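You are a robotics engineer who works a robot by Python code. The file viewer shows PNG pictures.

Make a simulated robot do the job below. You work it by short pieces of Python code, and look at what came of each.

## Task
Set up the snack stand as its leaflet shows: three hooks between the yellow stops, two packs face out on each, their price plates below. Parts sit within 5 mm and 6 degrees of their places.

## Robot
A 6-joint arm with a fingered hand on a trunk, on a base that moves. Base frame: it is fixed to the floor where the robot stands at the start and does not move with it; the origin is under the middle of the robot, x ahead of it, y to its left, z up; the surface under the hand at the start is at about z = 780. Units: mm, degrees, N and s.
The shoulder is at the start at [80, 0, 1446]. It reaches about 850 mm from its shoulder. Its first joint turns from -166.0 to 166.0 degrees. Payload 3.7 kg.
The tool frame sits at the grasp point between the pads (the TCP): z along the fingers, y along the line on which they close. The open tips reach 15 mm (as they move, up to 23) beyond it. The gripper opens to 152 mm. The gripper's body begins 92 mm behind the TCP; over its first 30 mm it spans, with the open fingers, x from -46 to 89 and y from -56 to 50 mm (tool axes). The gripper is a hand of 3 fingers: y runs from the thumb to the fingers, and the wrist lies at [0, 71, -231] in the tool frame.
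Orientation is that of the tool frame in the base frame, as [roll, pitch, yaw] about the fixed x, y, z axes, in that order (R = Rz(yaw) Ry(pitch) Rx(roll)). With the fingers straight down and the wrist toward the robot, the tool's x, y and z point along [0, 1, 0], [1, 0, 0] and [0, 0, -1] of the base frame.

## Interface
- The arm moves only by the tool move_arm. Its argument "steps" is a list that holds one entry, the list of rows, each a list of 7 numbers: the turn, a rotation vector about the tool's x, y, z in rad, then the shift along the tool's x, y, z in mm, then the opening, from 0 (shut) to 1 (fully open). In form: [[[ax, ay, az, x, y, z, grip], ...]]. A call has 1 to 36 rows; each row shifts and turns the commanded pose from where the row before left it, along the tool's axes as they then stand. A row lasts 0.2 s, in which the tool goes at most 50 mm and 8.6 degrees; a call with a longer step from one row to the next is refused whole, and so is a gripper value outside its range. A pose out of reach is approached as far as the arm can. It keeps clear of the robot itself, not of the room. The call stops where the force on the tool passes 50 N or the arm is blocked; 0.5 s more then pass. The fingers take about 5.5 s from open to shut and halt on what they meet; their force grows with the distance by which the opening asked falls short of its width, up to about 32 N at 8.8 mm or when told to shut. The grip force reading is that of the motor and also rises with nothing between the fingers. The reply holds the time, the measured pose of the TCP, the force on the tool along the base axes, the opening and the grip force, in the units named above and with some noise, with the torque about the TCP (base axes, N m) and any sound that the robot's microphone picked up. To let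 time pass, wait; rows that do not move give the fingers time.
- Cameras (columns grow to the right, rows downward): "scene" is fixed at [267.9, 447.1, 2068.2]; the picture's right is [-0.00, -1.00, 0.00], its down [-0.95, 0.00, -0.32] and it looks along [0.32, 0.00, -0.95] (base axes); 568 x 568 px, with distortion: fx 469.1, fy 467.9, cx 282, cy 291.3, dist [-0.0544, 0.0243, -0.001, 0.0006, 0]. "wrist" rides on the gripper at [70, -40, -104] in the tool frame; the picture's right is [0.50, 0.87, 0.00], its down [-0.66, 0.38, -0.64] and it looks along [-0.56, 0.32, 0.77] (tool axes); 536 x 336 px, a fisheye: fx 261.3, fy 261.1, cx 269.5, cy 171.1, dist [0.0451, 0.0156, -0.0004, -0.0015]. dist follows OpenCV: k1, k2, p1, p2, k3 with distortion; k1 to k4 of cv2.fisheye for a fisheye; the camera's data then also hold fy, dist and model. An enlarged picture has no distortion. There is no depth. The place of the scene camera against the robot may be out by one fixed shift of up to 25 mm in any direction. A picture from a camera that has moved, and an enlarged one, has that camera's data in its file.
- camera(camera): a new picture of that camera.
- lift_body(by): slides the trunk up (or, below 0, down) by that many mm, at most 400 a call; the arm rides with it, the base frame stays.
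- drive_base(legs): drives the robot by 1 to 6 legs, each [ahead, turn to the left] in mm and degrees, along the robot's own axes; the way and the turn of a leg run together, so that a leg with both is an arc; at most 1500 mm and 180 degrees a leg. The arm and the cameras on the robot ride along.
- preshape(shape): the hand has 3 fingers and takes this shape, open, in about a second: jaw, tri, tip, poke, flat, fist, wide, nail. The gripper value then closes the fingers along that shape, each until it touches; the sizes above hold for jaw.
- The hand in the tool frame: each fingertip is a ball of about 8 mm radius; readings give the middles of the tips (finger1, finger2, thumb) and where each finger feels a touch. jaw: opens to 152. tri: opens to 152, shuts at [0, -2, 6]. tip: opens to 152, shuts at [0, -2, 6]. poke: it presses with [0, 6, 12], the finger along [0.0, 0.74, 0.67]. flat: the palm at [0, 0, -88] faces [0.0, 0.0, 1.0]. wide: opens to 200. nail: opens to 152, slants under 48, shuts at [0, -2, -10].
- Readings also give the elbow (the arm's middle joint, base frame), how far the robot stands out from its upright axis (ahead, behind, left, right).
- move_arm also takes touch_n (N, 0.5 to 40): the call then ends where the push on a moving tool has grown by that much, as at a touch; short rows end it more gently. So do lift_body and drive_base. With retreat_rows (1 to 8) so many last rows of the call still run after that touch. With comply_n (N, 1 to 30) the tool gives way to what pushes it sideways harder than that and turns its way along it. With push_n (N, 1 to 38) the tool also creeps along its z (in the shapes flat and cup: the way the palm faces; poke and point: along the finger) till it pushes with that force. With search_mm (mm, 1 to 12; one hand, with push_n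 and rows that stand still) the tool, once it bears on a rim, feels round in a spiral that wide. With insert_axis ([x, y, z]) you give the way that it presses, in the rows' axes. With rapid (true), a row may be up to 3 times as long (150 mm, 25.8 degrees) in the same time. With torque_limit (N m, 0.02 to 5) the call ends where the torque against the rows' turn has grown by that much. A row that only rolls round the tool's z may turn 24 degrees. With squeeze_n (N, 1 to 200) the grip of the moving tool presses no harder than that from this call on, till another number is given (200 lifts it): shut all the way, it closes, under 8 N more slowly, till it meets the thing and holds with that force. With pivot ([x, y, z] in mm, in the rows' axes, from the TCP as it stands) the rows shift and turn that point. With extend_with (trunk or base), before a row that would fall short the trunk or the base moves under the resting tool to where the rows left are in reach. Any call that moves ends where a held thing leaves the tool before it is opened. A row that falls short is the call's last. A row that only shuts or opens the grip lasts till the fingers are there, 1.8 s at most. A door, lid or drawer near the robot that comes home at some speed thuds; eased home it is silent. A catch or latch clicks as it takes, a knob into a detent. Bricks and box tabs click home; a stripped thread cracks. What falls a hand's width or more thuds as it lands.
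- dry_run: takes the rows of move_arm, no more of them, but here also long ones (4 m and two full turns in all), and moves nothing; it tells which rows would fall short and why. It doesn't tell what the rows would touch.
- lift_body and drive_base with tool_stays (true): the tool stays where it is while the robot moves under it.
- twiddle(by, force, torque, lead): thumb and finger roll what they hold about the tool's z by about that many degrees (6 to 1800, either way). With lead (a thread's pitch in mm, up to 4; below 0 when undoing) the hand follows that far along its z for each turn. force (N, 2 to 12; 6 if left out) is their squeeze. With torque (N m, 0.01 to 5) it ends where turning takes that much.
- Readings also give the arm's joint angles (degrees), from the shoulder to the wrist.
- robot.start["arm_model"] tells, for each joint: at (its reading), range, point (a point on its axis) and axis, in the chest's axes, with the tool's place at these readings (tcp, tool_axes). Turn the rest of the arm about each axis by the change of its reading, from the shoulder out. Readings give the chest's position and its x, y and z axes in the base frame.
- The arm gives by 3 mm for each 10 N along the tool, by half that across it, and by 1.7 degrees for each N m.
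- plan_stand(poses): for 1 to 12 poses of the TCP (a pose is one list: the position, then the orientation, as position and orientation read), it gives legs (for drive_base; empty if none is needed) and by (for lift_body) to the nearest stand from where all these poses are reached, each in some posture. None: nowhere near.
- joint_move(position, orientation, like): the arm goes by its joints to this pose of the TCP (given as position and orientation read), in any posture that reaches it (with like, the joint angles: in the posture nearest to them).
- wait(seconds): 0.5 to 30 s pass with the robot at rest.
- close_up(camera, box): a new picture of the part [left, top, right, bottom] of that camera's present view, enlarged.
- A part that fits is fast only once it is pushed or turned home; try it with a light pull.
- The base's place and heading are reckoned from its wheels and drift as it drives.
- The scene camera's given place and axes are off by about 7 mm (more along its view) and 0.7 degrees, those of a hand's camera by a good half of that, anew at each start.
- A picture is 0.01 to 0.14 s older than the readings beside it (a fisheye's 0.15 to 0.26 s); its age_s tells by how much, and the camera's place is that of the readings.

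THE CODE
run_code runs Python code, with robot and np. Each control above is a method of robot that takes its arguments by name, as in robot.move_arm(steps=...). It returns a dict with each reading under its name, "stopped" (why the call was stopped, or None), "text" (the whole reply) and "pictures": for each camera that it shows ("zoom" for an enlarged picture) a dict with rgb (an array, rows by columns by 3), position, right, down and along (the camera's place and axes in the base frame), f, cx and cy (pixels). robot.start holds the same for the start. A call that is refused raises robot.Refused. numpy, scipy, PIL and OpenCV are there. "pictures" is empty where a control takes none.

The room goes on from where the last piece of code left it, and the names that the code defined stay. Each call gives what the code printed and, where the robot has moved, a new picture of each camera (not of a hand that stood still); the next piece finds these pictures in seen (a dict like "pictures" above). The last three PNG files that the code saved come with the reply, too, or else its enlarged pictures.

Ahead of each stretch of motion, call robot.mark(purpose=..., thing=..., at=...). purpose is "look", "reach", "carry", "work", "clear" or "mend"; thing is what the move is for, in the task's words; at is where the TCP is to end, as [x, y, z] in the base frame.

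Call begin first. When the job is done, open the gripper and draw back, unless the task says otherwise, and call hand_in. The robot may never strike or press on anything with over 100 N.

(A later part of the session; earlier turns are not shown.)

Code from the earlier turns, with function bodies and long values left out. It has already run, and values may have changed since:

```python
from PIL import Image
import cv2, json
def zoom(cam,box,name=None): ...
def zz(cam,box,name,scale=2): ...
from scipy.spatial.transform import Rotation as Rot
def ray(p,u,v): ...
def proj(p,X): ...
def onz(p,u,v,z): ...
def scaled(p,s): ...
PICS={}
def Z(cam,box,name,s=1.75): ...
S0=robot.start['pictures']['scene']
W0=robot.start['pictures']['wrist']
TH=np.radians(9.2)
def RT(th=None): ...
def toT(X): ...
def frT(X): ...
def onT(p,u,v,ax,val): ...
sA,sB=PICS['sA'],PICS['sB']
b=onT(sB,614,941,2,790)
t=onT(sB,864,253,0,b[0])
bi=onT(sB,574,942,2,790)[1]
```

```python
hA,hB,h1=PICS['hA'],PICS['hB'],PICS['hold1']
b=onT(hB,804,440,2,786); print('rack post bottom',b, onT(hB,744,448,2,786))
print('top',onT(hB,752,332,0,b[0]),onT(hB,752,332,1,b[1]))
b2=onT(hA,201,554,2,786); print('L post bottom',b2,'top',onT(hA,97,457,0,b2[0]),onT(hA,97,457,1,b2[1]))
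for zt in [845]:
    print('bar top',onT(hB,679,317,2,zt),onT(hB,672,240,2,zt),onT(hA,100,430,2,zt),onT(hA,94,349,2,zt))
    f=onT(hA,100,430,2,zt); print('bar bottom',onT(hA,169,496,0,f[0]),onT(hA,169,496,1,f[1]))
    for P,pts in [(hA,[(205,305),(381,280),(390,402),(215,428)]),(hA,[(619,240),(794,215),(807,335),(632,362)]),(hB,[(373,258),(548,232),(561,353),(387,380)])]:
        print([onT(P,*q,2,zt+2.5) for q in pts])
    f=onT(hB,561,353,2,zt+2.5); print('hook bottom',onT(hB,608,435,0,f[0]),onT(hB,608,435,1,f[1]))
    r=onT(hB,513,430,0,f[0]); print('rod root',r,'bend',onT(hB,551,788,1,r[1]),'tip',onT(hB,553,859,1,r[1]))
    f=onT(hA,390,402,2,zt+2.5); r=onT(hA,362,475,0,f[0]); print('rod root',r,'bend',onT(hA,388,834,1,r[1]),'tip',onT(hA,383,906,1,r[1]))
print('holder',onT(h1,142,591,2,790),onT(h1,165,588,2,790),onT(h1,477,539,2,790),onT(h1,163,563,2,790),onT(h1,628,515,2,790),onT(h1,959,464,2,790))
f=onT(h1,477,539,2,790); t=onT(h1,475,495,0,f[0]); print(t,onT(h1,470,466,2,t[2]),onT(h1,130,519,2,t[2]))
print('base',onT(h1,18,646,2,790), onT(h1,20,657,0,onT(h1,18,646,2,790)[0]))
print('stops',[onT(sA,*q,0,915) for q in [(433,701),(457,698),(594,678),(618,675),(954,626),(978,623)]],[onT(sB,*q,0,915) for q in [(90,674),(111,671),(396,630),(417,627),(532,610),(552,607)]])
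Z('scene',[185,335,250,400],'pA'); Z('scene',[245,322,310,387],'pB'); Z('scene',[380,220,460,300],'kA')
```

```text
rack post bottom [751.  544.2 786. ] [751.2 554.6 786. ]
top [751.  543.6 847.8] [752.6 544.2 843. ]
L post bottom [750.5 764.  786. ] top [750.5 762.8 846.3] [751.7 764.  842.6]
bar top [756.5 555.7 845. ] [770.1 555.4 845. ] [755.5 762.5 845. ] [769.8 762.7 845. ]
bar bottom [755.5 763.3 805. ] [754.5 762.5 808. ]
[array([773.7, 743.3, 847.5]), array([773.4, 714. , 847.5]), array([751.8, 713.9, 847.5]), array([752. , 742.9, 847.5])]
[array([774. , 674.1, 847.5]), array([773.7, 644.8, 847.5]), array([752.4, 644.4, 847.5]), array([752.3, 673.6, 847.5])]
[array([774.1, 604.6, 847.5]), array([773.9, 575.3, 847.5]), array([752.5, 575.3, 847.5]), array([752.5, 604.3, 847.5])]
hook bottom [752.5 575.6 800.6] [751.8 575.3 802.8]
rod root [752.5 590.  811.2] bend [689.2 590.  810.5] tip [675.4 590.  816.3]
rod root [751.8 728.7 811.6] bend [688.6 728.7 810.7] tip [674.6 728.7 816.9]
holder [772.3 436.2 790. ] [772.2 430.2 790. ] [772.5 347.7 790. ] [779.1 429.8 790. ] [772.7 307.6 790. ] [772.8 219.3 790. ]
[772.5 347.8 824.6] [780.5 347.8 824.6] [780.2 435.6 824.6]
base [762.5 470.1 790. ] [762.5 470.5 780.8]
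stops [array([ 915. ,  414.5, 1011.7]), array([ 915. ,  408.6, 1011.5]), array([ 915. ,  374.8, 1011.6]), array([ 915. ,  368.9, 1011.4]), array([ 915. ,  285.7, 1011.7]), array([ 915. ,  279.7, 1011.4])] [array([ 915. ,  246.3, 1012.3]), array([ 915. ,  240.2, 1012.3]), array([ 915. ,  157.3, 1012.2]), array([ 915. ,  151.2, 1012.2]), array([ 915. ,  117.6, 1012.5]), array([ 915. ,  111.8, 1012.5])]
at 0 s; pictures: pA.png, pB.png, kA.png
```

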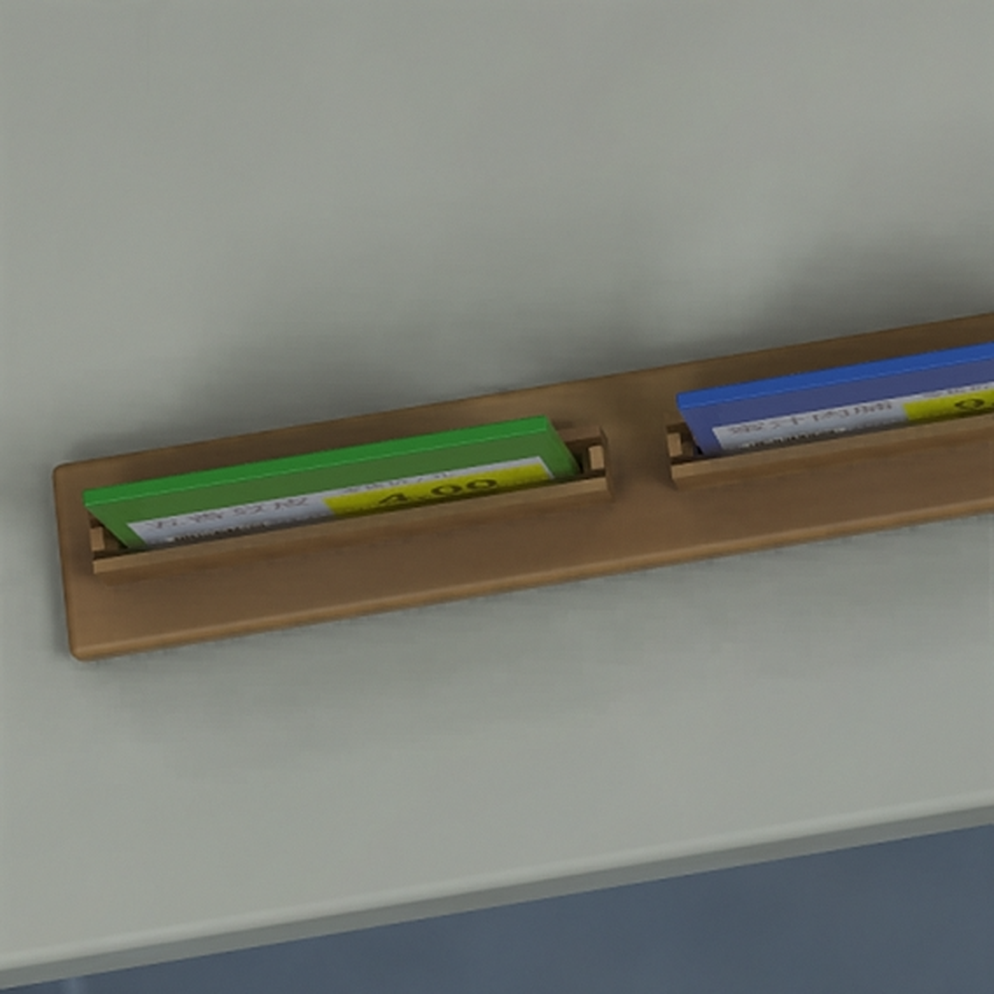

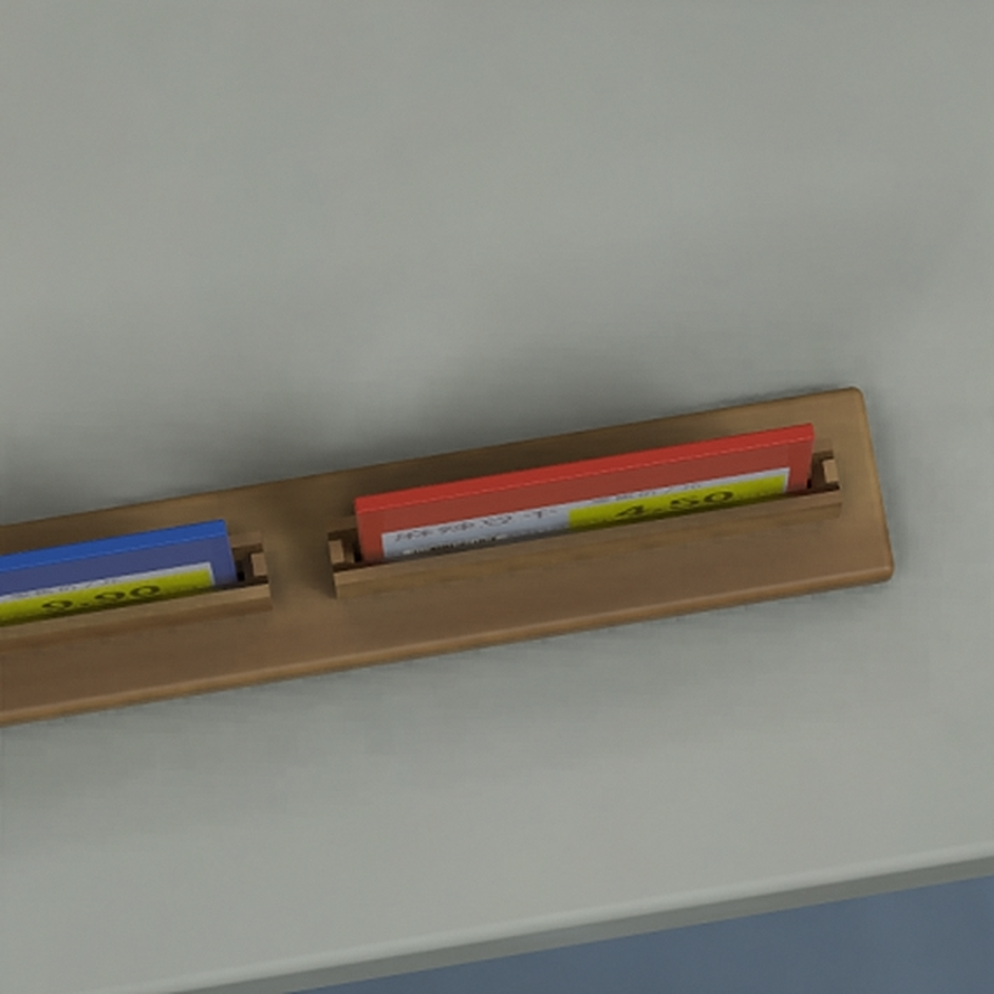

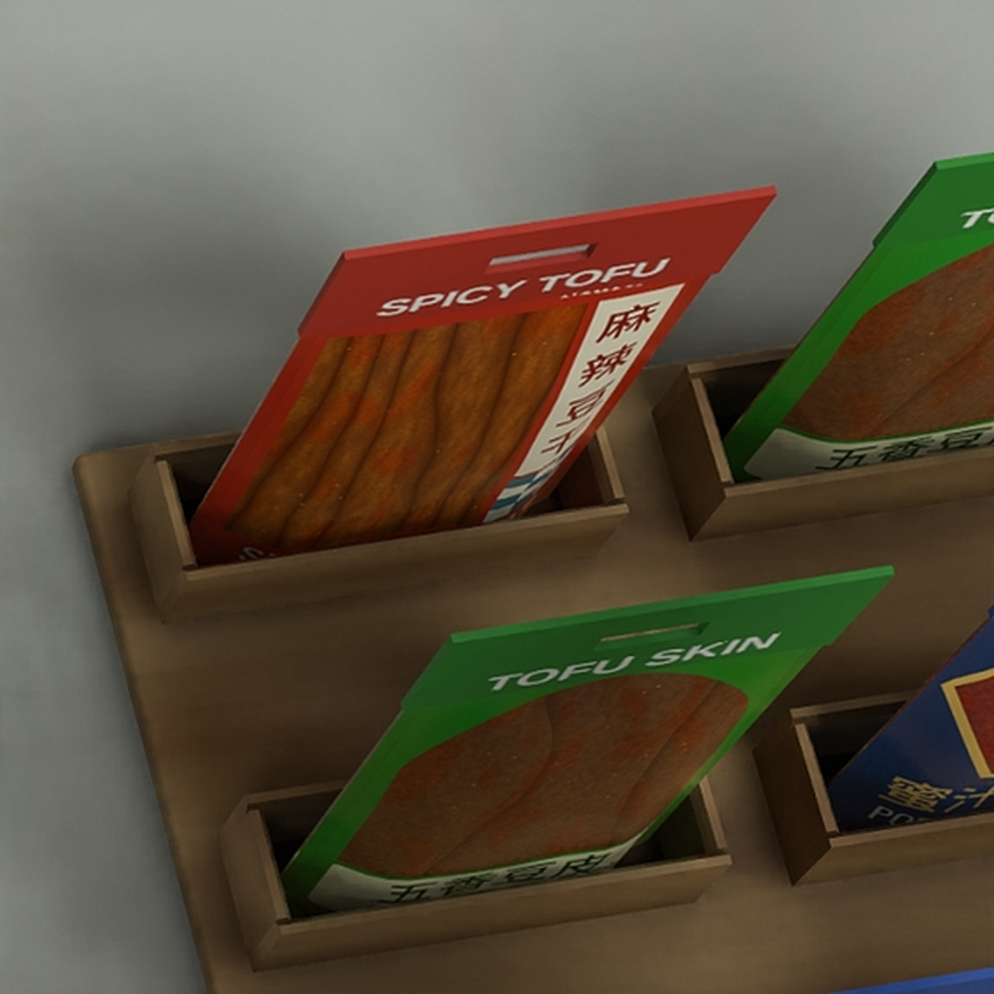

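```python
import time
pA,pB,kA=PICS['pA'],PICS['pB'],PICS['kA']
print('plate rack',onT(pA,72,657,2,786),onT(pA,52,465,2,786),onT(pB,893,575,2,786),onT(pB,861,387,2,786))
print('pocket',[onT(pA,*q,2,800) for q in [(93,573),(607,489),(601,426)]],[onT(pB,*q,2,800) for q in [(334,585),(840,502),(833,438)]])
for zt in (836,):
  print('green',[onT(pA,*q,2,zt) for q in [(84,491),(86,506),(548,429),(546,415)]])
  print('blue',onT(pA,677,393,2,zt),onT(pA,679,408,2,zt),onT(pB,227,533,2,zt),onT(pB,225,519,2,zt))
  print('red',[onT(pB,*q,2,zt) for q in [(355,496),(357,511),(814,437),(812,423)]])
f=onT(kA,254,971,2,786); print('pocket',f,onT(kA,281,930,0,f[0]),onT(kA,281,930,1,f[1]))
print([onT(kA,*q,2,812) for q in [(281,930),(733,862),(243,795),(188,580),(629,511),(154,449),(832,848),(724,497)]])
for zt in (920,930,940): print(zt,[onT(kA,*q,2,zt) for q in [(344,255),(775,190),(452,638),(893,570)]])
AM=robot.start['arm_model']
Q0=np.array(AM['at']); RNG=np.array(AM['range']); PT=np.array(AM['point']); AX=np.array(AM['axis'])
R0=np.array(AM['tool_axes']).T; P0=np.array(AM['tcp'])
def rod(ax,deg): 
    return cv2.Rodrigues(np.asarray(ax,float)*np.radians(deg))[0]
def fk(q,full=False):
    R=np.eye(3); t=np.zeros(3); pts=[]; axs=[]
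    for i in range(7):
        pts.append(R@PT[i]+t); axs.append(R@AX[i])
        if i==2: continue
        Ri=rod(AX[i]/np.linalg.norm(AX[i]),q[i]-Q0[i]); t=R@(PT[i]-Ri@PT[i])+t; R=R@Ri
    if full: return R@P0+t,R@R0,np.array(pts),np.array(axs)
    return R@P0+t,R@R0
J6=[0,1,3,4,5,6]
def ik(p,R,q,it=40):
    q=np.array(q,float)
    for k in range(it):
        pp,RR,pts,axs=fk(q,True)
        e=np.r_[p-pp,300*Rot.from_matrix(R@RR.T).as_rotvec()]
        if np.linalg.norm(e)<0.05: break
        J=np.array([np.r_[np.cross(axs[i],pp-pts[i]),300*axs[i]] for i in J6]).T
        dq=np.degrees(J.T@np.linalg.solve(J@J.T+25*np.eye(6),e)); m=np.abs(dq).max()
        q[J6]+=dq*min(1,25/m)
    return q,np.linalg.norm(e)
print(fk(Q0)); print(fk([0,84.1,0,5.85,0,0,0],True))
Z('scene',[405,290,495,380],'hand0'); Z('scene',[290,240,380,330],'hold2')
```

```text
plate rack [556.5 618.5 786. ] [591.6 618.7 786. ] [557.1 302.7 786. ] [592.  302.5 786. ]
pocket [array([568.4, 610.9, 800. ]), array([568.6, 518.6, 800. ]), array([580. , 518.3, 800. ])] [array([568.9, 402.9, 800. ]), array([569.2, 310.9, 800. ]), array([580.8, 310.1, 800. ])]
green [array([576.2, 605. , 836. ]), array([573.5, 604.9, 836. ]), array([574. , 524.1, 836. ]), array([576.5, 524.1, 836. ])]
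blue [576.7 501.1 836. ] [574. 501. 836.] [574.3 419.8 836. ] [576.7 419.8 836. ]
red [array([577.1, 396.8, 836. ]), array([574.5, 396.8, 836. ]), array([574.6, 315.9, 836. ]), array([577.1, 315.8, 836. ])]
pocket [687.2  -4.2 786. ] [687.2  -2.8 817.5] [688.4  -4.2 813.1]
[array([688.7,  -4.5, 812. ]), array([ 688.1, -111.6,  812. ]), array([722.2,  -3.8, 812. ]), array([776.5,  -3.8, 812. ]), array([ 776.9, -110.7,  812. ]), array([810.3,  -3.8, 812. ]), array([ 687.8, -135.1,  812. ]), array([ 776.8, -133.8,  812. ])]
920 [array([807.7, -21.1, 920. ]), array([ 807.8, -118.4,  920. ]), array([716.6, -21.9, 920. ]), array([ 716.7, -119.3,  920. ])]
930 [array([803.6, -17.4, 930. ]), array([ 803.7, -113.9,  930. ]), array([713.3, -18.2, 930. ]), array([ 713.3, -114.8,  930. ])]
940 [array([799.5, -13.8, 940. ]), array([ 799.6, -109.4,  940. ]), array([710. , -14.5, 940. ]), array([ 710. , -110.3,  940. ])]
(array([ 538.1,    5. , -522.6]), array([[ 0.,  1.,  0.],
       [ 1.,  0.,  0.],
       [ 0.,  0., -1.]]))
(array([906.9,   0. ,  58.4]), array([[ 0. , -0.6,  0.8],
       [ 1. , -0. , -0. ],
       [ 0. ,  0.8,  0.6]]), array([[ 79.9,   0. ,  98.3],
       [ 79.9,   0. ,   0.1],
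       [181.8,  -0. , -10.4],
       [423.1,   0. ,  -0.1],
       [506.7,   0. , -35.2],
       [684.8,   0. , -35.4],
       [754.7,   0. , -35.5]]), array([[ 0.,  0., -1.],
       [-0., -1.,  0.],
       [ 0.,  0.,  0.],
       [-0., -1.,  0.],
       [ 1., -0., -0.],
       [-0., -1., -0.],
       [ 1., -0., -0.]]))
at 0 s; pictures: hand0.png, hold2.png
```

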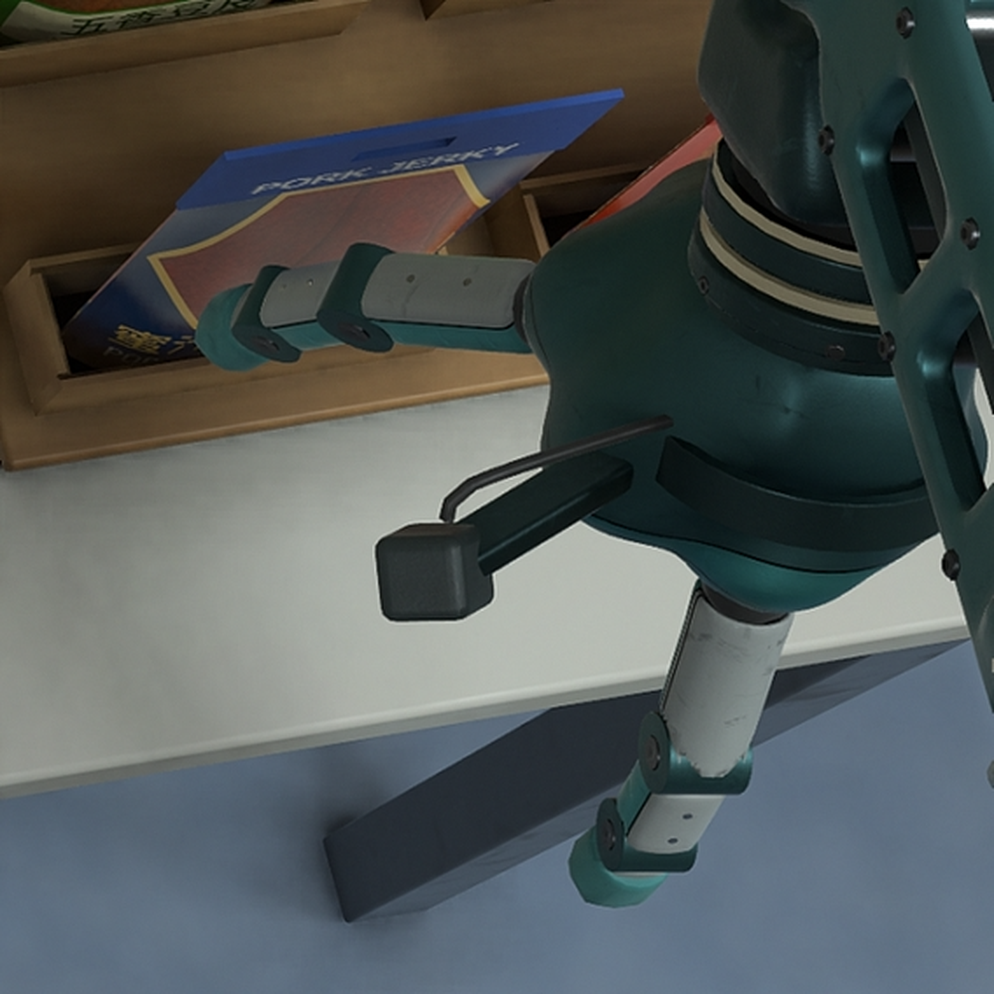

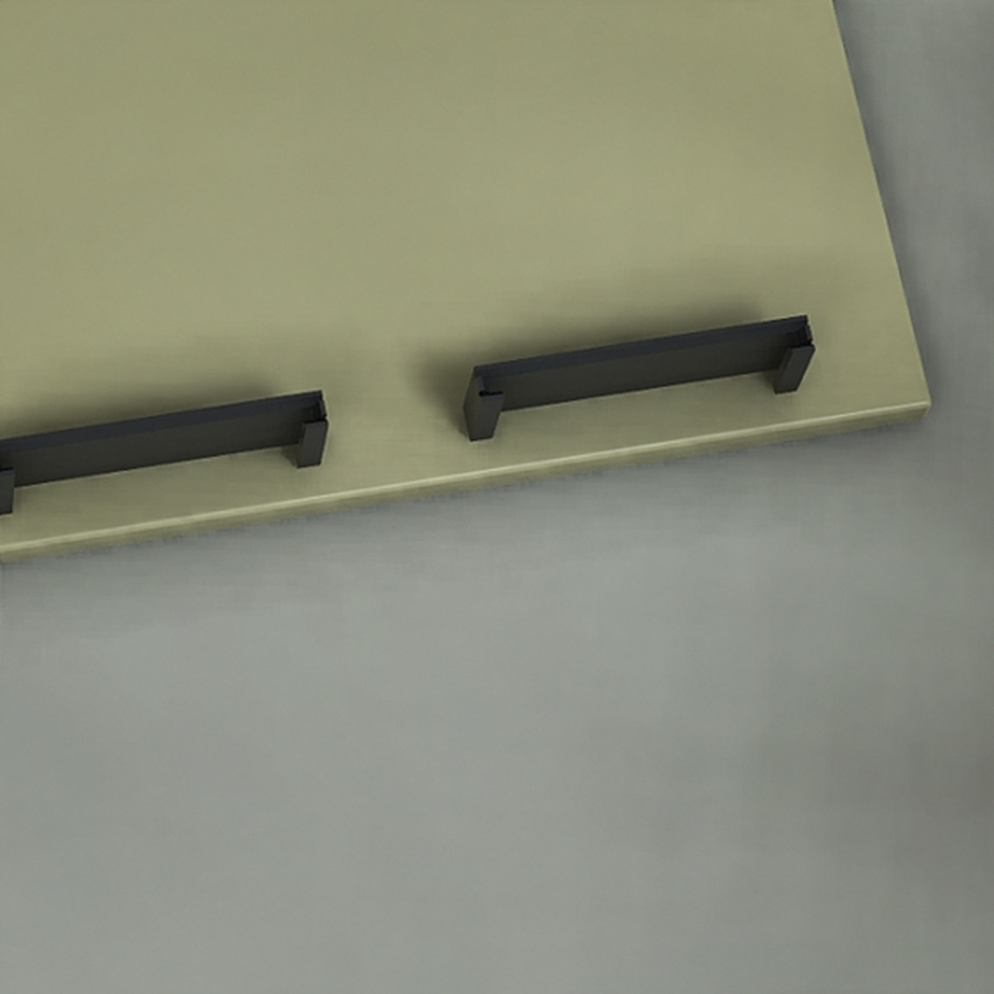

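```python
Z('scene',[160,222,220,282],'above'); Z('scene',[320,398,490,568],'base',1.2)
h0=PICS['hand0']
def Rof(r): return Rot.from_euler('xyz',r['orientation'],degrees=True).as_matrix()
st=robot.start; tips=np.array(st['position'])+np.array(st['fingertips'])@Rof(st).T
print(tips, proj(h0,tips), proj(h0,W0['position']))
print(onz(h0,232,334,tips[0,2]),onz(h0,612,868,tips[2,2]))
src=np.float32([(82,449),(876,331),(947,660),(179,777)]); s=2.4
dst=np.float32([(0,0),(410,0),(410,210),(0,210)])*s+5
H=cv2.getPerspectiveTransform(src,dst)
Image.fromarray(cv2.warpPerspective(PICS['above']['rgb'],H,(994,515),flags=cv2.INTER_CUBIC)).save('rect.png')
```

```text
[[581.   79.1 917.7]
 [581.8 -66.6 918.1]
 [455.    5.7 917.6]] [[233.8 321.2]
 [853.8 317.1]
 [611.4 857.3]] [[453.8 569.9]]
[577.9  79.8 917.7] [452.6   5.9 917.6]
at 0 s; pictures: above.png, base.png, rect.png
```

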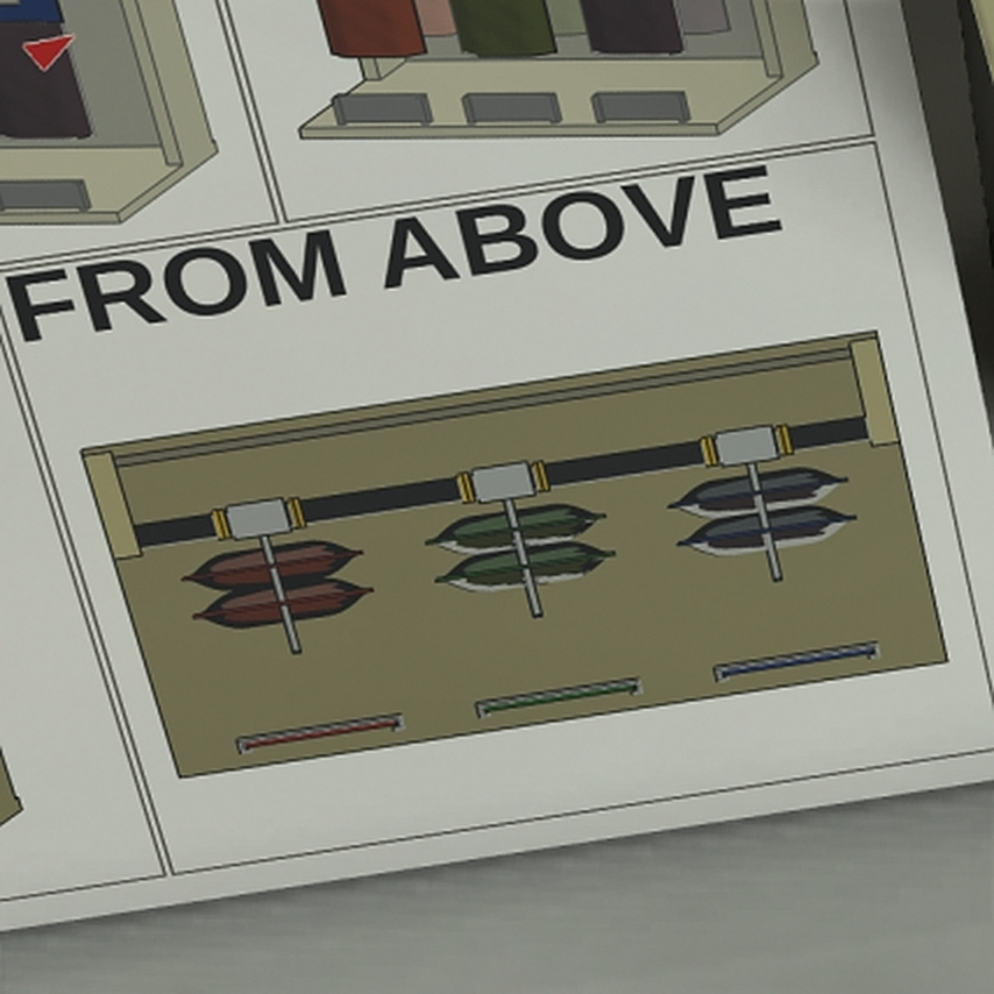

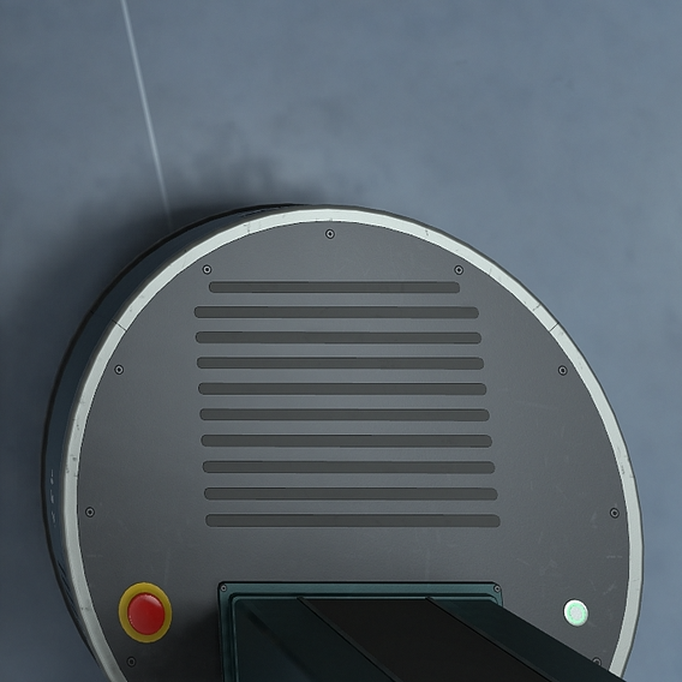

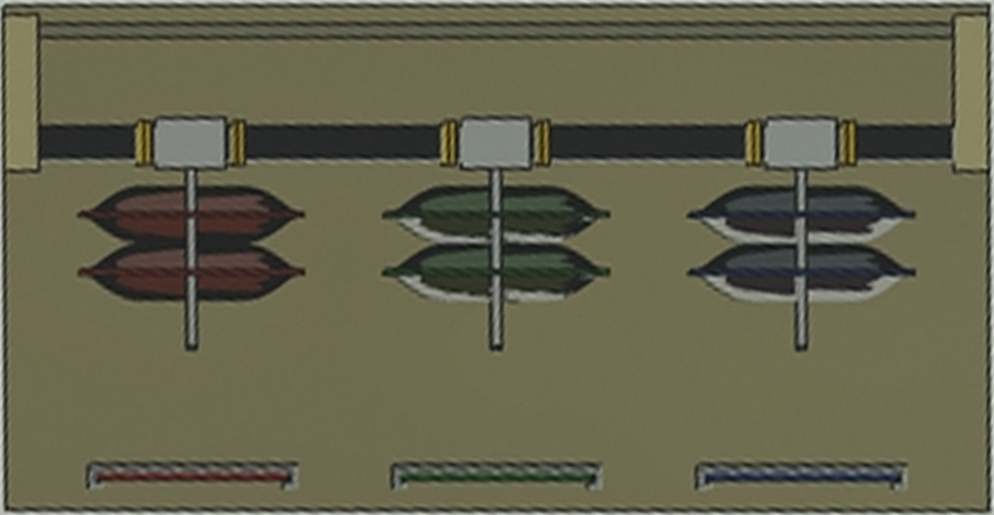

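```python
r=robot.camera(camera='wrist'); print([k for k in r], r['text'])
L=[robot.camera(camera='wrist')['pictures']['wrist'] for i in range(8)]
print(np.array([l['position'] for l in L]).T, (np.array([l['along'] for l in L])*1000).T)
def Ry_(az):
    y=np.array([np.cos(np.radians(az)),np.sin(np.radians(az)),0]); z=np.array([0,0,-1.]); return np.c_[np.cross(y,z),y,z]
def solveT(p,R,stand,h,q=None):
    Rc=rod([0,0,1],stand[2]); pc=Rc.T@(np.array(p,float)-[stand[0],stand[1],h]); Rl=Rc.T@R
    w=pc+Rl@[0,71,-231]; az=np.degrees(np.arctan2(w[1],w[0]-80)); out=[]
    for j5,j6,j7 in [(60,-60,-120),(-60,-60,120),(0,-90,0),(60,-60,120),(-60,-60,-120)]:
        q,e=ik(pc,Rl,[-az,30,0,70,j5,j6,j7],60)
        q=(q+180)%360-180
        if e<1: out.append((min(np.minimum(q-RNG[:,0],RNG[:,1]-q)[J6]),q))
    return max(out,key=lambda t:t[0]) if out else None
s1=(335,285,88); s2=(325,145,5)
for p in [(707,729,811),(707,590,811),(869,391,1040),(869,134,1040),(869,134,999),(840,134,1040)]: print(p,solveT(p,Ry_(150),s1,1340))
for p in [(615,-160,925),(615,-30,925),(795,-160,925),(795,-30,1080),(615,-160,1080),(880,419,1005),(880,162,1005),(820,162,1005),(575,565,830),(575,356,830),(776,392,835),(776,134,835)]: print(p,solveT(p,Ry_(120),s2,1340))
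```

```text
['stopped', 'text', 'taken', 'pictures'] taken
[[ 497.1  497.1  497.1  497.1  497.1  497.1  497.1  497.1]
 [  73.7   73.7   73.7   73.7   73.7   73.7   73.7   73.7]
 [1028.1 1028.1 1028.1 1028.1 1028.1 1028.1 1028.1 1028.1]] [[ 321.9  321.9  321.9  321.9  321.9  321.9  321.9  321.9]
 [-557.4 -557.4 -557.4 -557.4 -557.4 -557.4 -557.4 -557.4]
 [-765.4 -765.4 -765.4 -765.4 -765.4 -765.4 -765.4 -765.4]]
(707, 729, 811) (np.float64(34.25977908202819), array([ 35.6,  40.3,   0. ,  44. , -40.2, -80.7, -92.2]))
(707, 590, 811) (np.float64(28.969160580284907), array([  47.8,   18.2,    0. ,   82.7,  -37.3,  -86. , -112.1]))
(869, 391, 1040) (np.float64(15.993571978324084), array([  80.5,   43.4,    0. ,   90.1,  -23.3,  -99. , -153.4]))
(869, 134, 1040) (np.float64(-2.0871166382113984), array([ 110.6,   48.6,    0. ,   78.5,   -4.8,  -87.4, -174.1]))
(869, 134, 999) (np.float64(-1.5838007385009973), array([ 110.6,   45.2,    0. ,   75.9,   -4.8,  -81.4, -173.6]))
(840, 134, 1040) (np.float64(-3.47401525927458), array([ 111.9,   44.5,    0. ,   87.5,   -3.9,  -92.2, -175.5]))
(615, -160, 925) (np.float64(-4.319271288568075), array([  60.1,    8.8,    0. ,  122.8,   -3.2,  -91.7, -176.3]))
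(615, -30, 925) (np.float64(6.839036138455413), array([  39.6,   -5.6,    0. ,  140.2,  -16.1,  -97.1, -162.1]))
(795, -160, 925) (np.float64(13.425629974681812), array([  40.2,   27.9,    0. ,   92.2,  -15.7,  -83. , -158.6]))
(795, -30, 1080) (np.float64(-4.391977751642628), array([  23.8,   36.9,    0. ,  118.2,  -29.1, -119.4, -161.4]))
(615, -160, 1080) (np.float64(-10.56309593053642), array([  60.1,   31.1,    0. ,  134.4,   -3.9, -125.6, -178.5]))
(880, 419, 1005) (np.float64(3.1721412727617917), array([ -31.7,   53.3,    0. ,   59.9,  -43.4, -111.8, -100.6]))
(880, 162, 1005) (np.float64(4.56431246911751), array([  -4.2,   36. ,    0. ,   96.5,  -39.9, -110.4, -132.6]))
(820, 162, 1005) (np.float64(-2.0224552066351436), array([  -5.6,   28.3,    0. ,  112.1,  -42.9, -117. , -137.5]))
(575, 565, 830) (np.float64(-3.426659940230522), array([ -69.1,   36.3,    0. ,   55.9,  -31.7, -118.4,  -54.7]))
(575, 356, 830) (np.float64(-11.999097059787346), array([ -58. ,    1. ,    0. ,  110.1,  -42.4, -127. ,  -78.5]))
(776, 392, 835) (np.float64(9.424114647035836), array([ -36.9,   27.3,    0. ,   73.1,  -40.8, -105.6,  -87.7]))
(776, 134, 835) (np.float64(22.91674974757416), array([  -2.3,    7.9,    0. ,  102.6,  -36.4,  -92.1, -120.1]))
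at 0 s; pictures: none, as the robot has not moved
```

```python
_,Rz0,pz,az_=fk([0,84.1,0,5.85,0,0,0],True); WOFF=Rz0.T@(pz[5]-fk([0,84.1,0,5.85,0,0,0])[0]); print(WOFF)
L1=pz[3,0]-pz[1,0]; L2=np.hypot(pz[5,0]-pz[3,0],pz[5,2]-pz[3,2]); OFF=np.arctan2(pz[5,2]-pz[3,2],pz[5,0]-pz[3,0])
def ikc(pc,Rl):
    w=pc+Rl@WOFF-[79.9,0,0]; az=np.arctan2(w[1],w[0]); d=np.linalg.norm(w); el=np.arcsin(w[2]/d)
    c=(d*d-L1*L1-L2*L2)/(2*L1*L2); g=np.arccos(np.clip(c,-1,1))
    up=el-np.arctan2(L2*np.sin(g),L1+L2*np.cos(g)); fp=up+g-OFF
    M=(rod([0,0,1],np.degrees(az))@rod([0,-1,0],np.degrees(fp))).T@Rl@Rz0.T
    a,b,c2=Rot.from_matrix(M).as_euler('XYX',degrees=True)
    return np.array([-np.degrees(az),84.1+np.degrees(up),0,5.85+np.degrees(fp-up),a,-b,c2]),d
def solveT(p,R,stand,h):
    Rc=rod([0,0,1],stand[2]); q,d=ikc(Rc.T@(np.array(p,float)-[stand[0],stand[1],h]),Rc.T@R)
    return min(min(np.minimum(q-RNG[:,0],RNG[:,1]-q)[J6]),(L1+L2-d)/2),q,d
print(solveT((707,729,811),Ry_(150),s1,1340))
def search(P,Rs):
    res=[]
    for a in range(300,481,15):
      for b in range(60,560,20):
        for h in (1400,1446,1470):
            m=1e9
            for p,R in zip(P,Rs):
                m=min(m,solveT(p,R,(a-80,b,0),h)[0])
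                if m<-8: break
            res.append((round(float(m),1),a,b,h))
    res.sort(reverse=True); return res[:2],[r for r in res if r[1]<=390][:2]
PH=[(707,729,811),(707,590,811),(707,729,870),(707,590,870),(869,391,1045),(869,134,1045),(869,134,999),(845,134,1045),(845,391,1045)]
for y in (90,150,210,270):
    for t in (0,20,-20): print(y,t,search(PH,[rod([1,0,0],t)@Ry_(y)]*len(PH)))
PP=[(615,-160,925),(615,-30,925),(795,-160,925),(615,-160,985),(615,-30,985),(880,419,1005),(820,419,1012),(880,162,1005),(820,162,1012)]
for t in (0,15,-15): print('packs',t,search(PP,[rod([1,0,0],t)@Ry_(120)]*len(PP)))
PL=[(575,565,830),(575,356,830),(575,356,880),(776,392,835),(776,134,835),(776,134,885)]
for y in (120,180,240): print('plates',y,search(PL,[Ry_(y)]*len(PL)))
```

```text
[  -0.    70.7 -230.5]
(np.float64(10.545027558107734), array([ 35.6,  40.2,   0. ,  44.1, -40.2, -80.8, -92.2]), np.float64(586.1370927643608))
90 0 ([(3.2, 420, 500, 1470), (2.6, 420, 520, 1470)], [(1.9, 390, 500, 1446), (1.0, 390, 480, 1446)])
90 20 ([(-0.2, 420, 460, 1470), (-0.4, 405, 440, 1470)], [(-1.2, 390, 420, 1470), (-1.8, 375, 400, 1446)])
90 -20 ([(-7.5, 375, 540, 1400), (-7.6, 435, 540, 1446)], [(-7.5, 375, 540, 1400), (-8.4, 360, 540, 1400)])
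150 0 ([(5.3, 465, 500, 1470), (4.8, 420, 520, 1470)], [(3.6, 390, 520, 1470), (3.3, 390, 540, 1446)])
150 20 ([(6.8, 450, 260, 1400), (6.5, 465, 500, 1470)], [(4.4, 390, 280, 1400), (4.3, 375, 300, 1400)])
150 -20 ([(5.0, 480, 500, 1470), (4.9, 465, 520, 1470)], [(0.2, 390, 520, 1400), (0.1, 375, 540, 1400)])
210 0 ([(13.3, 465, 360, 1470), (12.1, 480, 340, 1470)], [(7.3, 390, 300, 1400), (5.3, 390, 320, 1400)])
210 20 ([(10.5, 480, 420, 1470), (9.9, 465, 420, 1446)], [(4.4, 390, 400, 1400), (3.7, 390, 360, 1470)])
210 -20 ([(12.7, 480, 420, 1470), (12.7, 480, 400, 1446)], [(1.8, 390, 540, 1446), (1.5, 390, 540, 1470)])
270 0 ([(-2.7, 390, 360, 1470), (-4.2, 375, 360, 1446)], [(-2.7, 390, 360, 1470), (-4.2, 375, 360, 1446)])
270 20 ([(-5.9, 360, 260, 1400), (-7.7, 375, 240, 1400)], [(-5.9, 360, 260, 1400), (-7.7, 375, 240, 1400)])
270 -20 ([(-2.1, 390, 440, 1470), (-3.3, 405, 420, 1470)], [(-2.1, 390, 440, 1470), (-3.3, 375, 420, 1446)])
packs 0 ([(0.2, 405, 100, 1400), (0.0, 390, 120, 1400)], [(0.0, 390, 120, 1400), (-0.0, 375, 140, 1400)])
packs 15 ([(3.7, 375, 80, 1400), (3.5, 375, 100, 1400)], [(3.7, 375, 80, 1400), (3.5, 375, 100, 1400)])
packs -15 ([(5.0, 480, 360, 1470), (4.7, 480, 380, 1446)], [(-2.8, 345, 240, 1400), (-2.9, 390, 200, 1446)])
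plates 120 ([(15.5, 360, 300, 1470), (15.1, 360, 340, 1470)], [(15.5, 360, 300, 1470), (15.1, 360, 340, 1470)])
plates 180 ([(26.8, 480, 280, 1470), (25.8, 480, 260, 1470)], [(19.8, 390, 280, 1470), (19.1, 375, 280, 1470)])
plates 240 ([(16.4, 480, 240, 1470), (15.0, 480, 260, 1470)], [(13.7, 375, 360, 1400), (12.4, 390, 380, 1400)])
at 0 s; pictures: none, as the robot has not moved
```

```python
def grp(G,R,a,b):
    best=(-99,0)
    for h in (1200,1240,1280,1320,1360,1400,1440,1475):
        m=min(solveT(p,R,(a-80,b,0),h)[0] for p in G)
        if m>best[0]: best=(round(float(m)),h)
    return best
GH=[[(703,729,811),(703,729,860)],[(703,590,811),(703,590,860)],[(865,391,1040),(865,391,999),(840,391,1040)],[(865,134,1040),(865,134,999),(840,134,1040)]]
for y in (90,150,210):
  for a in (360,400):
    for b in (220,270,320,380): print(y,a,b,[grp(G,Ry_(y),a,b) for G in GH])
GP=[[(615,-160,925),(615,-160,960)],[(615,-30,925),(615,-30,960)],[(795,-160,925),(795,-160,960)],[(875,419,1005),(815,419,1012),(875,400,1030)],[(875,162,1005),(815,162,1012),(875,140,1030)]]
for a in (340,370,400):
    for b in (90,130,170): print('packs',a,b,[grp(G,Ry_(120),a,b) for G in GP])
```

```text
90 360 220 [(-42, 1200), (-8, 1320), (-2, 1475), (11, 1475)]
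90 360 270 [(-22, 1200), (-2, 1360), (1, 1475), (15, 1475)]
90 360 320 [(-8, 1240), (1, 1400), (2, 1475), (17, 1475)]
90 360 380 [(-6, 1320), (6, 1440), (4, 1475), (16, 1440)]
90 400 220 [(-33, 1200), (-8, 1360), (-6, 1475), (7, 1475)]
90 400 270 [(-12, 1200), (-2, 1400), (-5, 1475), (11, 1475)]
90 400 320 [(-8, 1280), (1, 1440), (-4, 1475), (16, 1475)]
90 400 380 [(-5, 1360), (4, 1475), (0, 1475), (22, 1475)]
150 360 220 [(-13, 1200), (18, 1320), (27, 1475), (13, 1475)]
150 360 270 [(8, 1200), (22, 1360), (28, 1475), (7, 1475)]
150 360 320 [(15, 1280), (27, 1400), (29, 1475), (2, 1475)]
150 360 380 [(17, 1320), (30, 1440), (24, 1475), (-5, 1475)]
150 400 220 [(-5, 1200), (19, 1360), (22, 1475), (11, 1475)]
150 400 270 [(11, 1240), (23, 1400), (23, 1475), (5, 1475)]
150 400 320 [(15, 1320), (25, 1440), (25, 1475), (-1, 1475)]
150 400 380 [(18, 1360), (31, 1440), (23, 1475), (-7, 1280)]
210 360 220 [(17, 1200), (16, 1400), (3, 1475), (28, 1475)]
210 360 270 [(18, 1280), (12, 1440), (9, 1475), (28, 1475)]
210 360 320 [(18, 1360), (6, 1475), (14, 1475), (27, 1475)]
210 360 380 [(14, 1440), (-6, 1475), (21, 1475), (21, 1440)]
210 400 220 [(21, 1200), (20, 1400), (1, 1475), (24, 1475)]
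210 400 270 [(23, 1320), (18, 1475), (7, 1475), (23, 1475)]
210 400 320 [(21, 1360), (11, 1475), (13, 1475), (22, 1475)]
210 400 380 [(20, 1440), (0, 1475), (20, 1475), (23, 1475)]
packs 340 90 [(13, 1475), (29, 1475), (29, 1440), (-13, 1240), (19, 1475)]
packs 340 130 [(8, 1475), (28, 1475), (25, 1440), (-2, 1280), (21, 1475)]
packs 340 170 [(4, 1475), (21, 1475), (20, 1400), (3, 1360), (24, 1475)]
packs 370 90 [(10, 1475), (24, 1475), (29, 1475), (-4, 1280), (16, 1475)]
packs 370 130 [(4, 1475), (25, 1475), (25, 1475), (0, 1360), (18, 1475)]
packs 370 170 [(0, 1475), (18, 1475), (19, 1440), (4, 1440), (21, 1475)]
packs 400 90 [(5, 1475), (20, 1475), (26, 1475), (-2, 1400), (13, 1475)]
packs 400 130 [(0, 1475), (22, 1475), (22, 1475), (5, 1440), (15, 1475)]
packs 400 170 [(-4, 1475), (14, 1475), (18, 1475), (9, 1475), (18, 1475)]
at 0 s; pictures: none, as the robot has not moved
```

```python
for a,b in [(370,100),(370,130),(370,160),(400,100),(400,130),(400,160),(385,265)]:
    out=[]
    for off in (26,-26):
        for t in (-10,0,10,20):
            R=rod([1,0,0],t)@Ry_(120)
            m1=grp([(622,-188+off,925),(622,-188+off,935)],R,a,b); m2=grp([(873,391+off,1003),(825,391+off,1010)],R,a,b)
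            out.append((off,t,m1[0],m2[0]))
    print(a,b,out)
    print('   plates',[(y,grp([(575,bp,830),(575,bp,880)],Ry_(y),a,b)[0],grp([(776,bh,835),(776,bh,880)],Ry_(y),a,b)[0]) for bp,bh in [(356,392),(565,263),(460,134)] for y in (120,180)])
```

```text
370 100 [(26, -10, 18, -10), (26, 0, 10, 0), (26, 10, 6, 4), (26, 20, 5, 10), (-26, -10, 9, -1), (-26, 0, 3, 6), (-26, 10, 1, 12), (-26, 20, 2, 15)]
   plates [(120, 5, 8), (180, 40, 33), (120, -2, 17), (180, 21, 25), (120, 4, 30), (180, 33, -1)]
370 130 [(26, -10, 13, -3), (26, 0, 6, 2), (26, 10, 2, 7), (26, 20, 4, 15), (-26, -10, 5, 2), (-26, 0, 0, 8), (-26, 10, -1, 13), (-26, 20, 1, 19)]
   plates [(120, 5, 11), (180, 42, 32), (120, -1, 23), (180, 24, 19), (120, 6, 33), (180, 33, -7)]
370 160 [(26, -10, 8, 1), (26, 0, 3, 6), (26, 10, 0, 12), (26, 20, 1, 17), (-26, -10, 2, 5), (-26, 0, -3, 10), (-26, 10, -3, 16), (-26, 20, 0, 18)]
   plates [(120, 6, 14), (180, 44, 28), (120, 1, 26), (180, 28, 14), (120, 6, 35), (180, 39, -2)]
400 100 [(26, -10, 13, -3), (26, 0, 6, 3), (26, 10, 1, 10), (26, 20, 2, 15), (-26, -10, 4, 2), (-26, 0, -1, 6), (-26, 10, -2, 13), (-26, 20, -1, 15)]
   plates [(120, 2, 8), (180, 37, 34), (120, -6, 20), (180, 22, 27), (120, 0, 33), (180, 30, 0)]
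400 130 [(26, -10, 8, -2), (26, 0, 2, 5), (26, 10, -1, 12), (26, 20, 1, 16), (-26, -10, 0, 5), (-26, 0, -4, 11), (-26, 10, -3, 12), (-26, 20, -2, 15)]
   plates [(120, 2, 13), (180, 38, 34), (120, -5, 21), (180, 23, 21), (120, 5, 35), (180, 34, -7)]
400 160 [(26, -10, 3, 1), (26, 0, -2, 7), (26, 10, -2, 13), (26, 20, -1, 15), (-26, -10, -3, 8), (-26, 0, -7, 10), (-26, 10, -5, 12), (-26, 20, -2, 14)]
   plates [(120, 3, 12), (180, 41, 34), (120, -2, 25), (180, 25, 15), (120, 3, 37), (180, 36, -2)]
385 265 [(26, -10, -5, 12), (26, 0, -7, 13), (26, 10, -5, 14), (26, 20, -3, 16), (-26, -10, -3, 14), (-26, 0, -3, 14), (-26, 10, 0, 16), (-26, 20, 0, 17)]
   plates [(120, 14, 23), (180, 33, 19), (120, 5, 32), (180, 37, -8), (120, 5, 43), (180, 42, 20)]
at 0 s; pictures: none, as the robot has not moved
```

```python
from scipy.spatial.transform import Slerp
class S: pass
def sync(r):
    S.r=r; S.p=toT(r['position']); S.R=RT().T@Rof(r)
sync(robot.start); S.cp=S.p.copy(); S.cR=S.R.copy(); S.g=1.0
def rv(R): return np.degrees(Rot.from_matrix(R).as_rotvec())
def show(r,full=False):
    sync(r)
    print('t',r['time_s'],'stop:',r['stopped'],'| T',S.p,'err',S.p-S.cp,np.round(rv(S.R@S.cR.T),2).tolist(),'F',toT(r['force']),'M',np.round(toT(r['wrist_torque']),2).tolist(),'w',r['grip_width'],'gf',r['grasp_force'],'h',r['chest position'][2])
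    print('   q',r['joint angles'],'tips',r['fingertips'],{k:v for k,v in r.items() if k not in robot.start})
    if full: print(r['text'])
def mkpath(wps,v=35,w=7.0,blend=25,ease=True,n=None):
    # wps: list of (p,R,g); None keeps the last value
    P=[S.cp]; Rs=[S.cR]; G=[S.g]
    for p,R,g in wps:
        P.append(P[-1] if p is None else np.array(p,float)); Rs.append(Rs[-1] if R is None else R); G.append(G[-1] if g is None else g)
    P=np.array(P); seg=np.array([max(np.linalg.norm(P[i+1]-P[i])/v,np.linalg.norm(rv(Rs[i+1]@Rs[i].T))/w,1e-3) for i in range(len(P)-1)])
    T=np.r_[0,np.cumsum(seg)]; sl=Slerp(T,Rot.from_matrix(np.array(Rs)))
    lin=lambda t: np.array([np.interp(t,T,P[:,k]) for k in range(3)])
    def pos(t):
        for i in range(1,len(T)-1):
            b=min(blend/v,seg[i-1]/2,seg[i]/2)
            if abs(t-T[i])<b:
                u=(t-T[i]+b)/(2*b); return (1-u)**2*lin(T[i]-b)+2*u*(1-u)*P[i]+u*u*lin(T[i]+b)
        return lin(t)
    if n is None:
        n=max(1,int(np.ceil(T[-1]+(1.6 if ease else 0))))
    wt=np.ones(n)
    if ease and n>=3:
        wt[0]=wt[-1]=0.4
        if n>=5: wt[1]=wt[-2]=0.8
    ts=np.cumsum(wt)/wt.sum()*T[-1]; ts=np.minimum(ts,T[-1])
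    return [(pos(t),sl(t).as_matrix(),float(np.interp(t,T,G))) for t in ts]
def torows(path):
    p,R=S.cp,S.cR; rows=[]
    for p2,R2,g in path:
        rows.append([float(x) for x in np.r_[Rot.from_matrix(R.T@R2).as_rotvec(),R.T@(p2-p),g]]); p,R=p2,R2
    return rows
def stand():
    c=toT(S.r['chest position']); return (c[0],c[1],S.r['robot x, y, heading'][2]-np.degrees(TH)),c[2]
def check(path,dh=0,dry=True):
    st,h=stand(); o=[solveT(p,R,st,h+dh) for p,R,g in path]; i=int(np.argmin([x[0] for x in o]))
    print('rows',len(path),'min margin %.1f at row'%o[i][0],i,o[i][1],'last',o[-1][1],'%.0f'%o[-1][2])
    if dry: print(robot.dry_run(steps=[torows(path)])['text'])
def run(path,**kw):
    r=robot.move_arm(steps=[torows(path)],**kw)
    S.cp,S.cR,S.g=path[-1][0].copy(),path[-1][1].copy(),path[-1][2]
    show(r)
    if r['stopped']: print(r['text']); S.cp=S.p.copy()
    return r
def mark(purpose,thing,p): robot.mark(purpose=purpose,thing=thing,at=[float(round(x,1)) for x in frT(p)])
p1=toT([535,-10,965]); p2=toT([510,-110,1000])
path=mkpath([(p1,Ry_(25),0.6),(p2,Ry_(75),0.25)],v=30,w=7)
check(path)
st,h=stand()
for p,R,g in path: print(p,round(g,2),solveT(p,R,st,h)[1], (p+R@[-73,42,6]))
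```

```text
rows 14 min margin -12.1 at row 5 [  -2.9   40.6    0.    54.   -25.5 -127.1  -41.9] last [   5.3   26.8    0.    86.9  -42.6 -108.4 -105.4] 489
would fall short: row 2, 3, 4, 5, 6, 7, 8, 9, 10, 11, 12, 13, 14 (row 2: joint 5 at its end (1 is at the shoulder); short by 8.0 mm and 5.0 degrees; another posture of the arm reaches the last pose; with extend_with the robot looks for a place from which the rows are in reach)
fingertips at the last pose, as now bent (base frame): [[440.0, -62.0, 992.0], [585.0, -77.0, 992.0], [500.0, -195.0, 992.0]]
[532.9 -81.7 927.4] 0.97 [  -0.8   49.9    0.    26.7   -1.4 -116.5   -2. ] [ 566.6 -158.9  921.6]
[531.8 -84.1 933.9] 0.9 [  -1.3   47.8    0.    32.5   -5.2 -120.    -7.8] [ 572.6 -157.8  928. ]
[530.4 -87.  942.1] 0.82 [  -1.8   45.8    0.    38.5  -10.1 -123.1  -15.6] [ 579.6 -155.4  936.1]
[529.1 -90.  950.2] 0.75 [  -2.3   44.     0.    43.9  -15.2 -125.3  -24. ] [ 586.  -152.1  944.2]
[527.7 -93.  958.3] 0.67 [  -2.8   42.4    0.    48.9  -20.3 -126.7  -32.6] [ 591.5 -147.9  952.3]
[525.  -99.  965.4] 0.59 [  -2.9   40.6    0.    54.   -25.5 -127.1  -41.9] [ 594.9 -146.   959.4]
[ 520.1 -110.5  970.6] 0.54 [  -2.4   38.5    0.    59.2  -30.6 -126.4  -51.8] [ 595.  -148.9  964.6]
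[ 514.5 -123.3  975.3] 0.5 [  -1.5   36.4    0.    64.2  -35.1 -124.7  -61.5] [ 593.5 -152.6  969.3]
[ 509.  -136.2  980.1] 0.45 [  -0.5   34.3    0.    69.1  -38.6 -122.4  -70.8] [ 590.9 -155.9  974.1]
[ 503.5 -149.   984.8] 0.4 [   0.6   32.4    0.    73.7  -41.1 -119.5  -79.6] [ 587.1 -159.   978.8]
[ 498.  -161.9  989.6] 0.35 [   1.8   30.5    0.    78.1  -42.6 -116.3  -88. ] [ 582.2 -161.9  983.6]
[ 492.5 -174.7  994.3] 0.31 [   3.3   28.7    0.    82.3  -43.2 -112.8  -96. ] [ 576.1 -164.8  988.3]
[ 488.1 -185.   998.1] 0.27 [   4.6   27.4    0.    85.4  -42.9 -109.9 -102.3] [ 570.4 -167.2  992.1]
[ 485.9 -190.1 1000. ] 0.25 [   5.3   26.8    0.    86.9  -42.6 -108.4 -105.4] [ 567.2 -168.4  994. ]
at 0 s; pictures: scene, wrist
```

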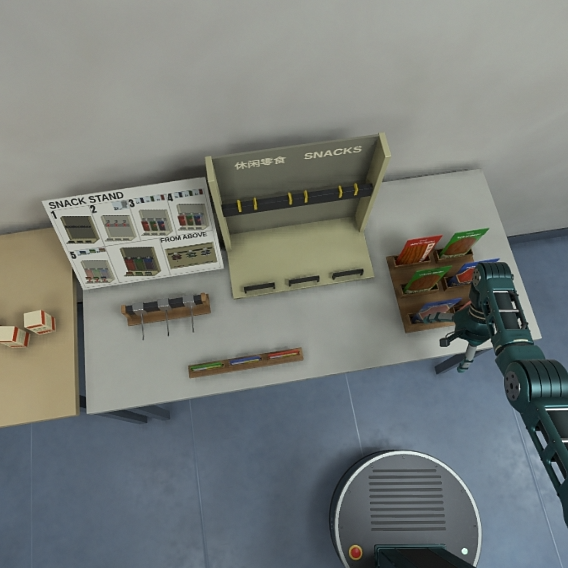

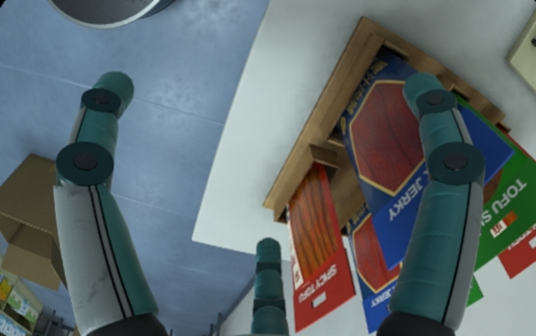

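```python
def fkT(q,st,h):
    Rc=rod([0,0,1],st[2]); p,R=fk(q); return Rc@p+[st[0],st[1],h],Rc@R
def relieve(path,lim=-112,dh=0):
    # tilt the tool about the wrist-pitch axis where that joint would pass its limit
    st,h=stand(); out=[]
    for k,(p,R,g) in enumerate(path):
        if k<len(path)-1:
            for it in range(40):
                q=solveT(p,R,st,h+dh)[1]
                if q[5]>=lim-0.05: break
                ax=rod([0,0,1],st[2])@fk(q,True)[3][5]; R=rod(ax,0.8*(lim-q[5]))@R
        out.append((p,R,g))
    return out
p1=toT([532,-8,972]); p2=toT([510,-110,1000])
path=mkpath([(p1,Ry_(22),0.25),(p2,Ry_(75),0.25)],v=30,w=6)
path=relieve(path,-113.5)
check(path,dry=False)
for (p,R,g),row in zip(path,torows(path)): print(p,R[:,2].round(2).tolist(),solveT(p,R,st,h)[1][4:], (p+R@[-73,42,6]),(p+R@[73,42,6]),'%.1f'%np.degrees(np.linalg.norm(row[:3])))
```

```text
rows 16 min margin 1.5 at row 10 [  -1.4   23.5    0.    89.2  -42.8 -113.5  -80.6] last [   5.3   26.8    0.    86.9  -42.6 -108.4 -105.4] 489
[532.8 -81.5 927.8] [0.5, -0.07, -0.86] [  -1.5 -113.5   -2.4] [ 563.8 -158.   945.2] [579.9 -12.9 942.5] 30.6
[531.3 -83.3 935. ] [0.52, -0.06, -0.85] [  -5.6 -113.5   -9. ] [ 569.8 -155.2  957. ] [570.7  -9.6 946.6] 6.8
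[529.5 -85.7 943.9] [0.54, -0.05, -0.84] [ -10.8 -113.5  -17.5] [ 576.9 -150.1  971.2] [558.7  -6.7 950.4] 8.6
[527.7 -88.  952.9] [0.54, -0.05, -0.84] [ -16.1 -113.5  -26.2] [ 583.2 -143.4  984.2] [546.2  -5.6 953.2] 8.7
[525.9 -90.3 961.9] [0.52, -0.04, -0.85] [ -21.4 -113.5  -34.9] [ 588.6 -135.8  995.6] [533.8  -6.5 955.7] 8.5
[523.7 -94.  970. ] [0.5, -0.04, -0.87] [ -26.6 -113.5  -43.5] [ 592.5 -129.2 1004.1] [521.3 -10.5 957.6] 8.3
[ 520.2 -102.3  974.7] [0.45, -0.05, -0.89] [ -31.4 -113.5  -52.1] [ 594.1 -128.  1006.4] [508.3 -20.5 957.4] 7.8
[ 516.  -113.   977.8] [0.38, -0.06, -0.92] [ -35.5 -113.5  -60.2] [ 594.  -130.7 1004.9] [495.8 -33.6 957.5] 7.2
[ 511.8 -123.7  980.9] [0.32, -0.07, -0.95] [ -38.8 -113.5  -67.6] [ 592.8 -134.8 1002.3] [484.3 -46.8 959.7] 6.4
[ 507.6 -134.4  984. ] [0.25, -0.07, -0.97] [ -41.2 -113.5  -74.3] [ 590.5 -140.   999.3] [473.8 -59.8 963.6] 5.8
[ 503.5 -145.2  987. ] [0.18, -0.07, -0.98] [ -42.8 -113.5  -80.6] [ 587.4 -146.2  996.1] [464.3 -72.5 969.1] 5.3
[ 499.3 -155.9  990.1] [0.11, -0.05, -0.99] [ -43.6 -113.5  -86.4] [ 583.6 -153.1  993.2] [455.6 -85.  975.8] 4.9
[ 495.1 -166.6  993.2] [0.04, -0.02, -1.0] [ -43.6 -113.5  -91.9] [ 579.2 -160.3  990.6] [447.7 -97.4 983.6] 4.8
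[ 490.9 -177.3  996.3] [0.0, 0.0, -1.0] [ -43.3 -112.4  -97.6] [ 574.3 -165.7  990.3] [ 438.9 -111.   990.3] 4.5
[ 487.5 -185.8  998.8] [0.0, 0.0, -1.0] [ -42.9 -109.7 -102.8] [ 569.7 -167.5  992.8] [ 430.4 -124.   992.8] 4.7
[ 485.9 -190.1 1000. ] [0.0, 0.0, -1.0] [ -42.6 -108.4 -105.4] [ 567.2 -168.4  994. ] [ 426.2 -130.7  994. ] 2.3
at 0 s; pictures: none, as the robot has not moved
```

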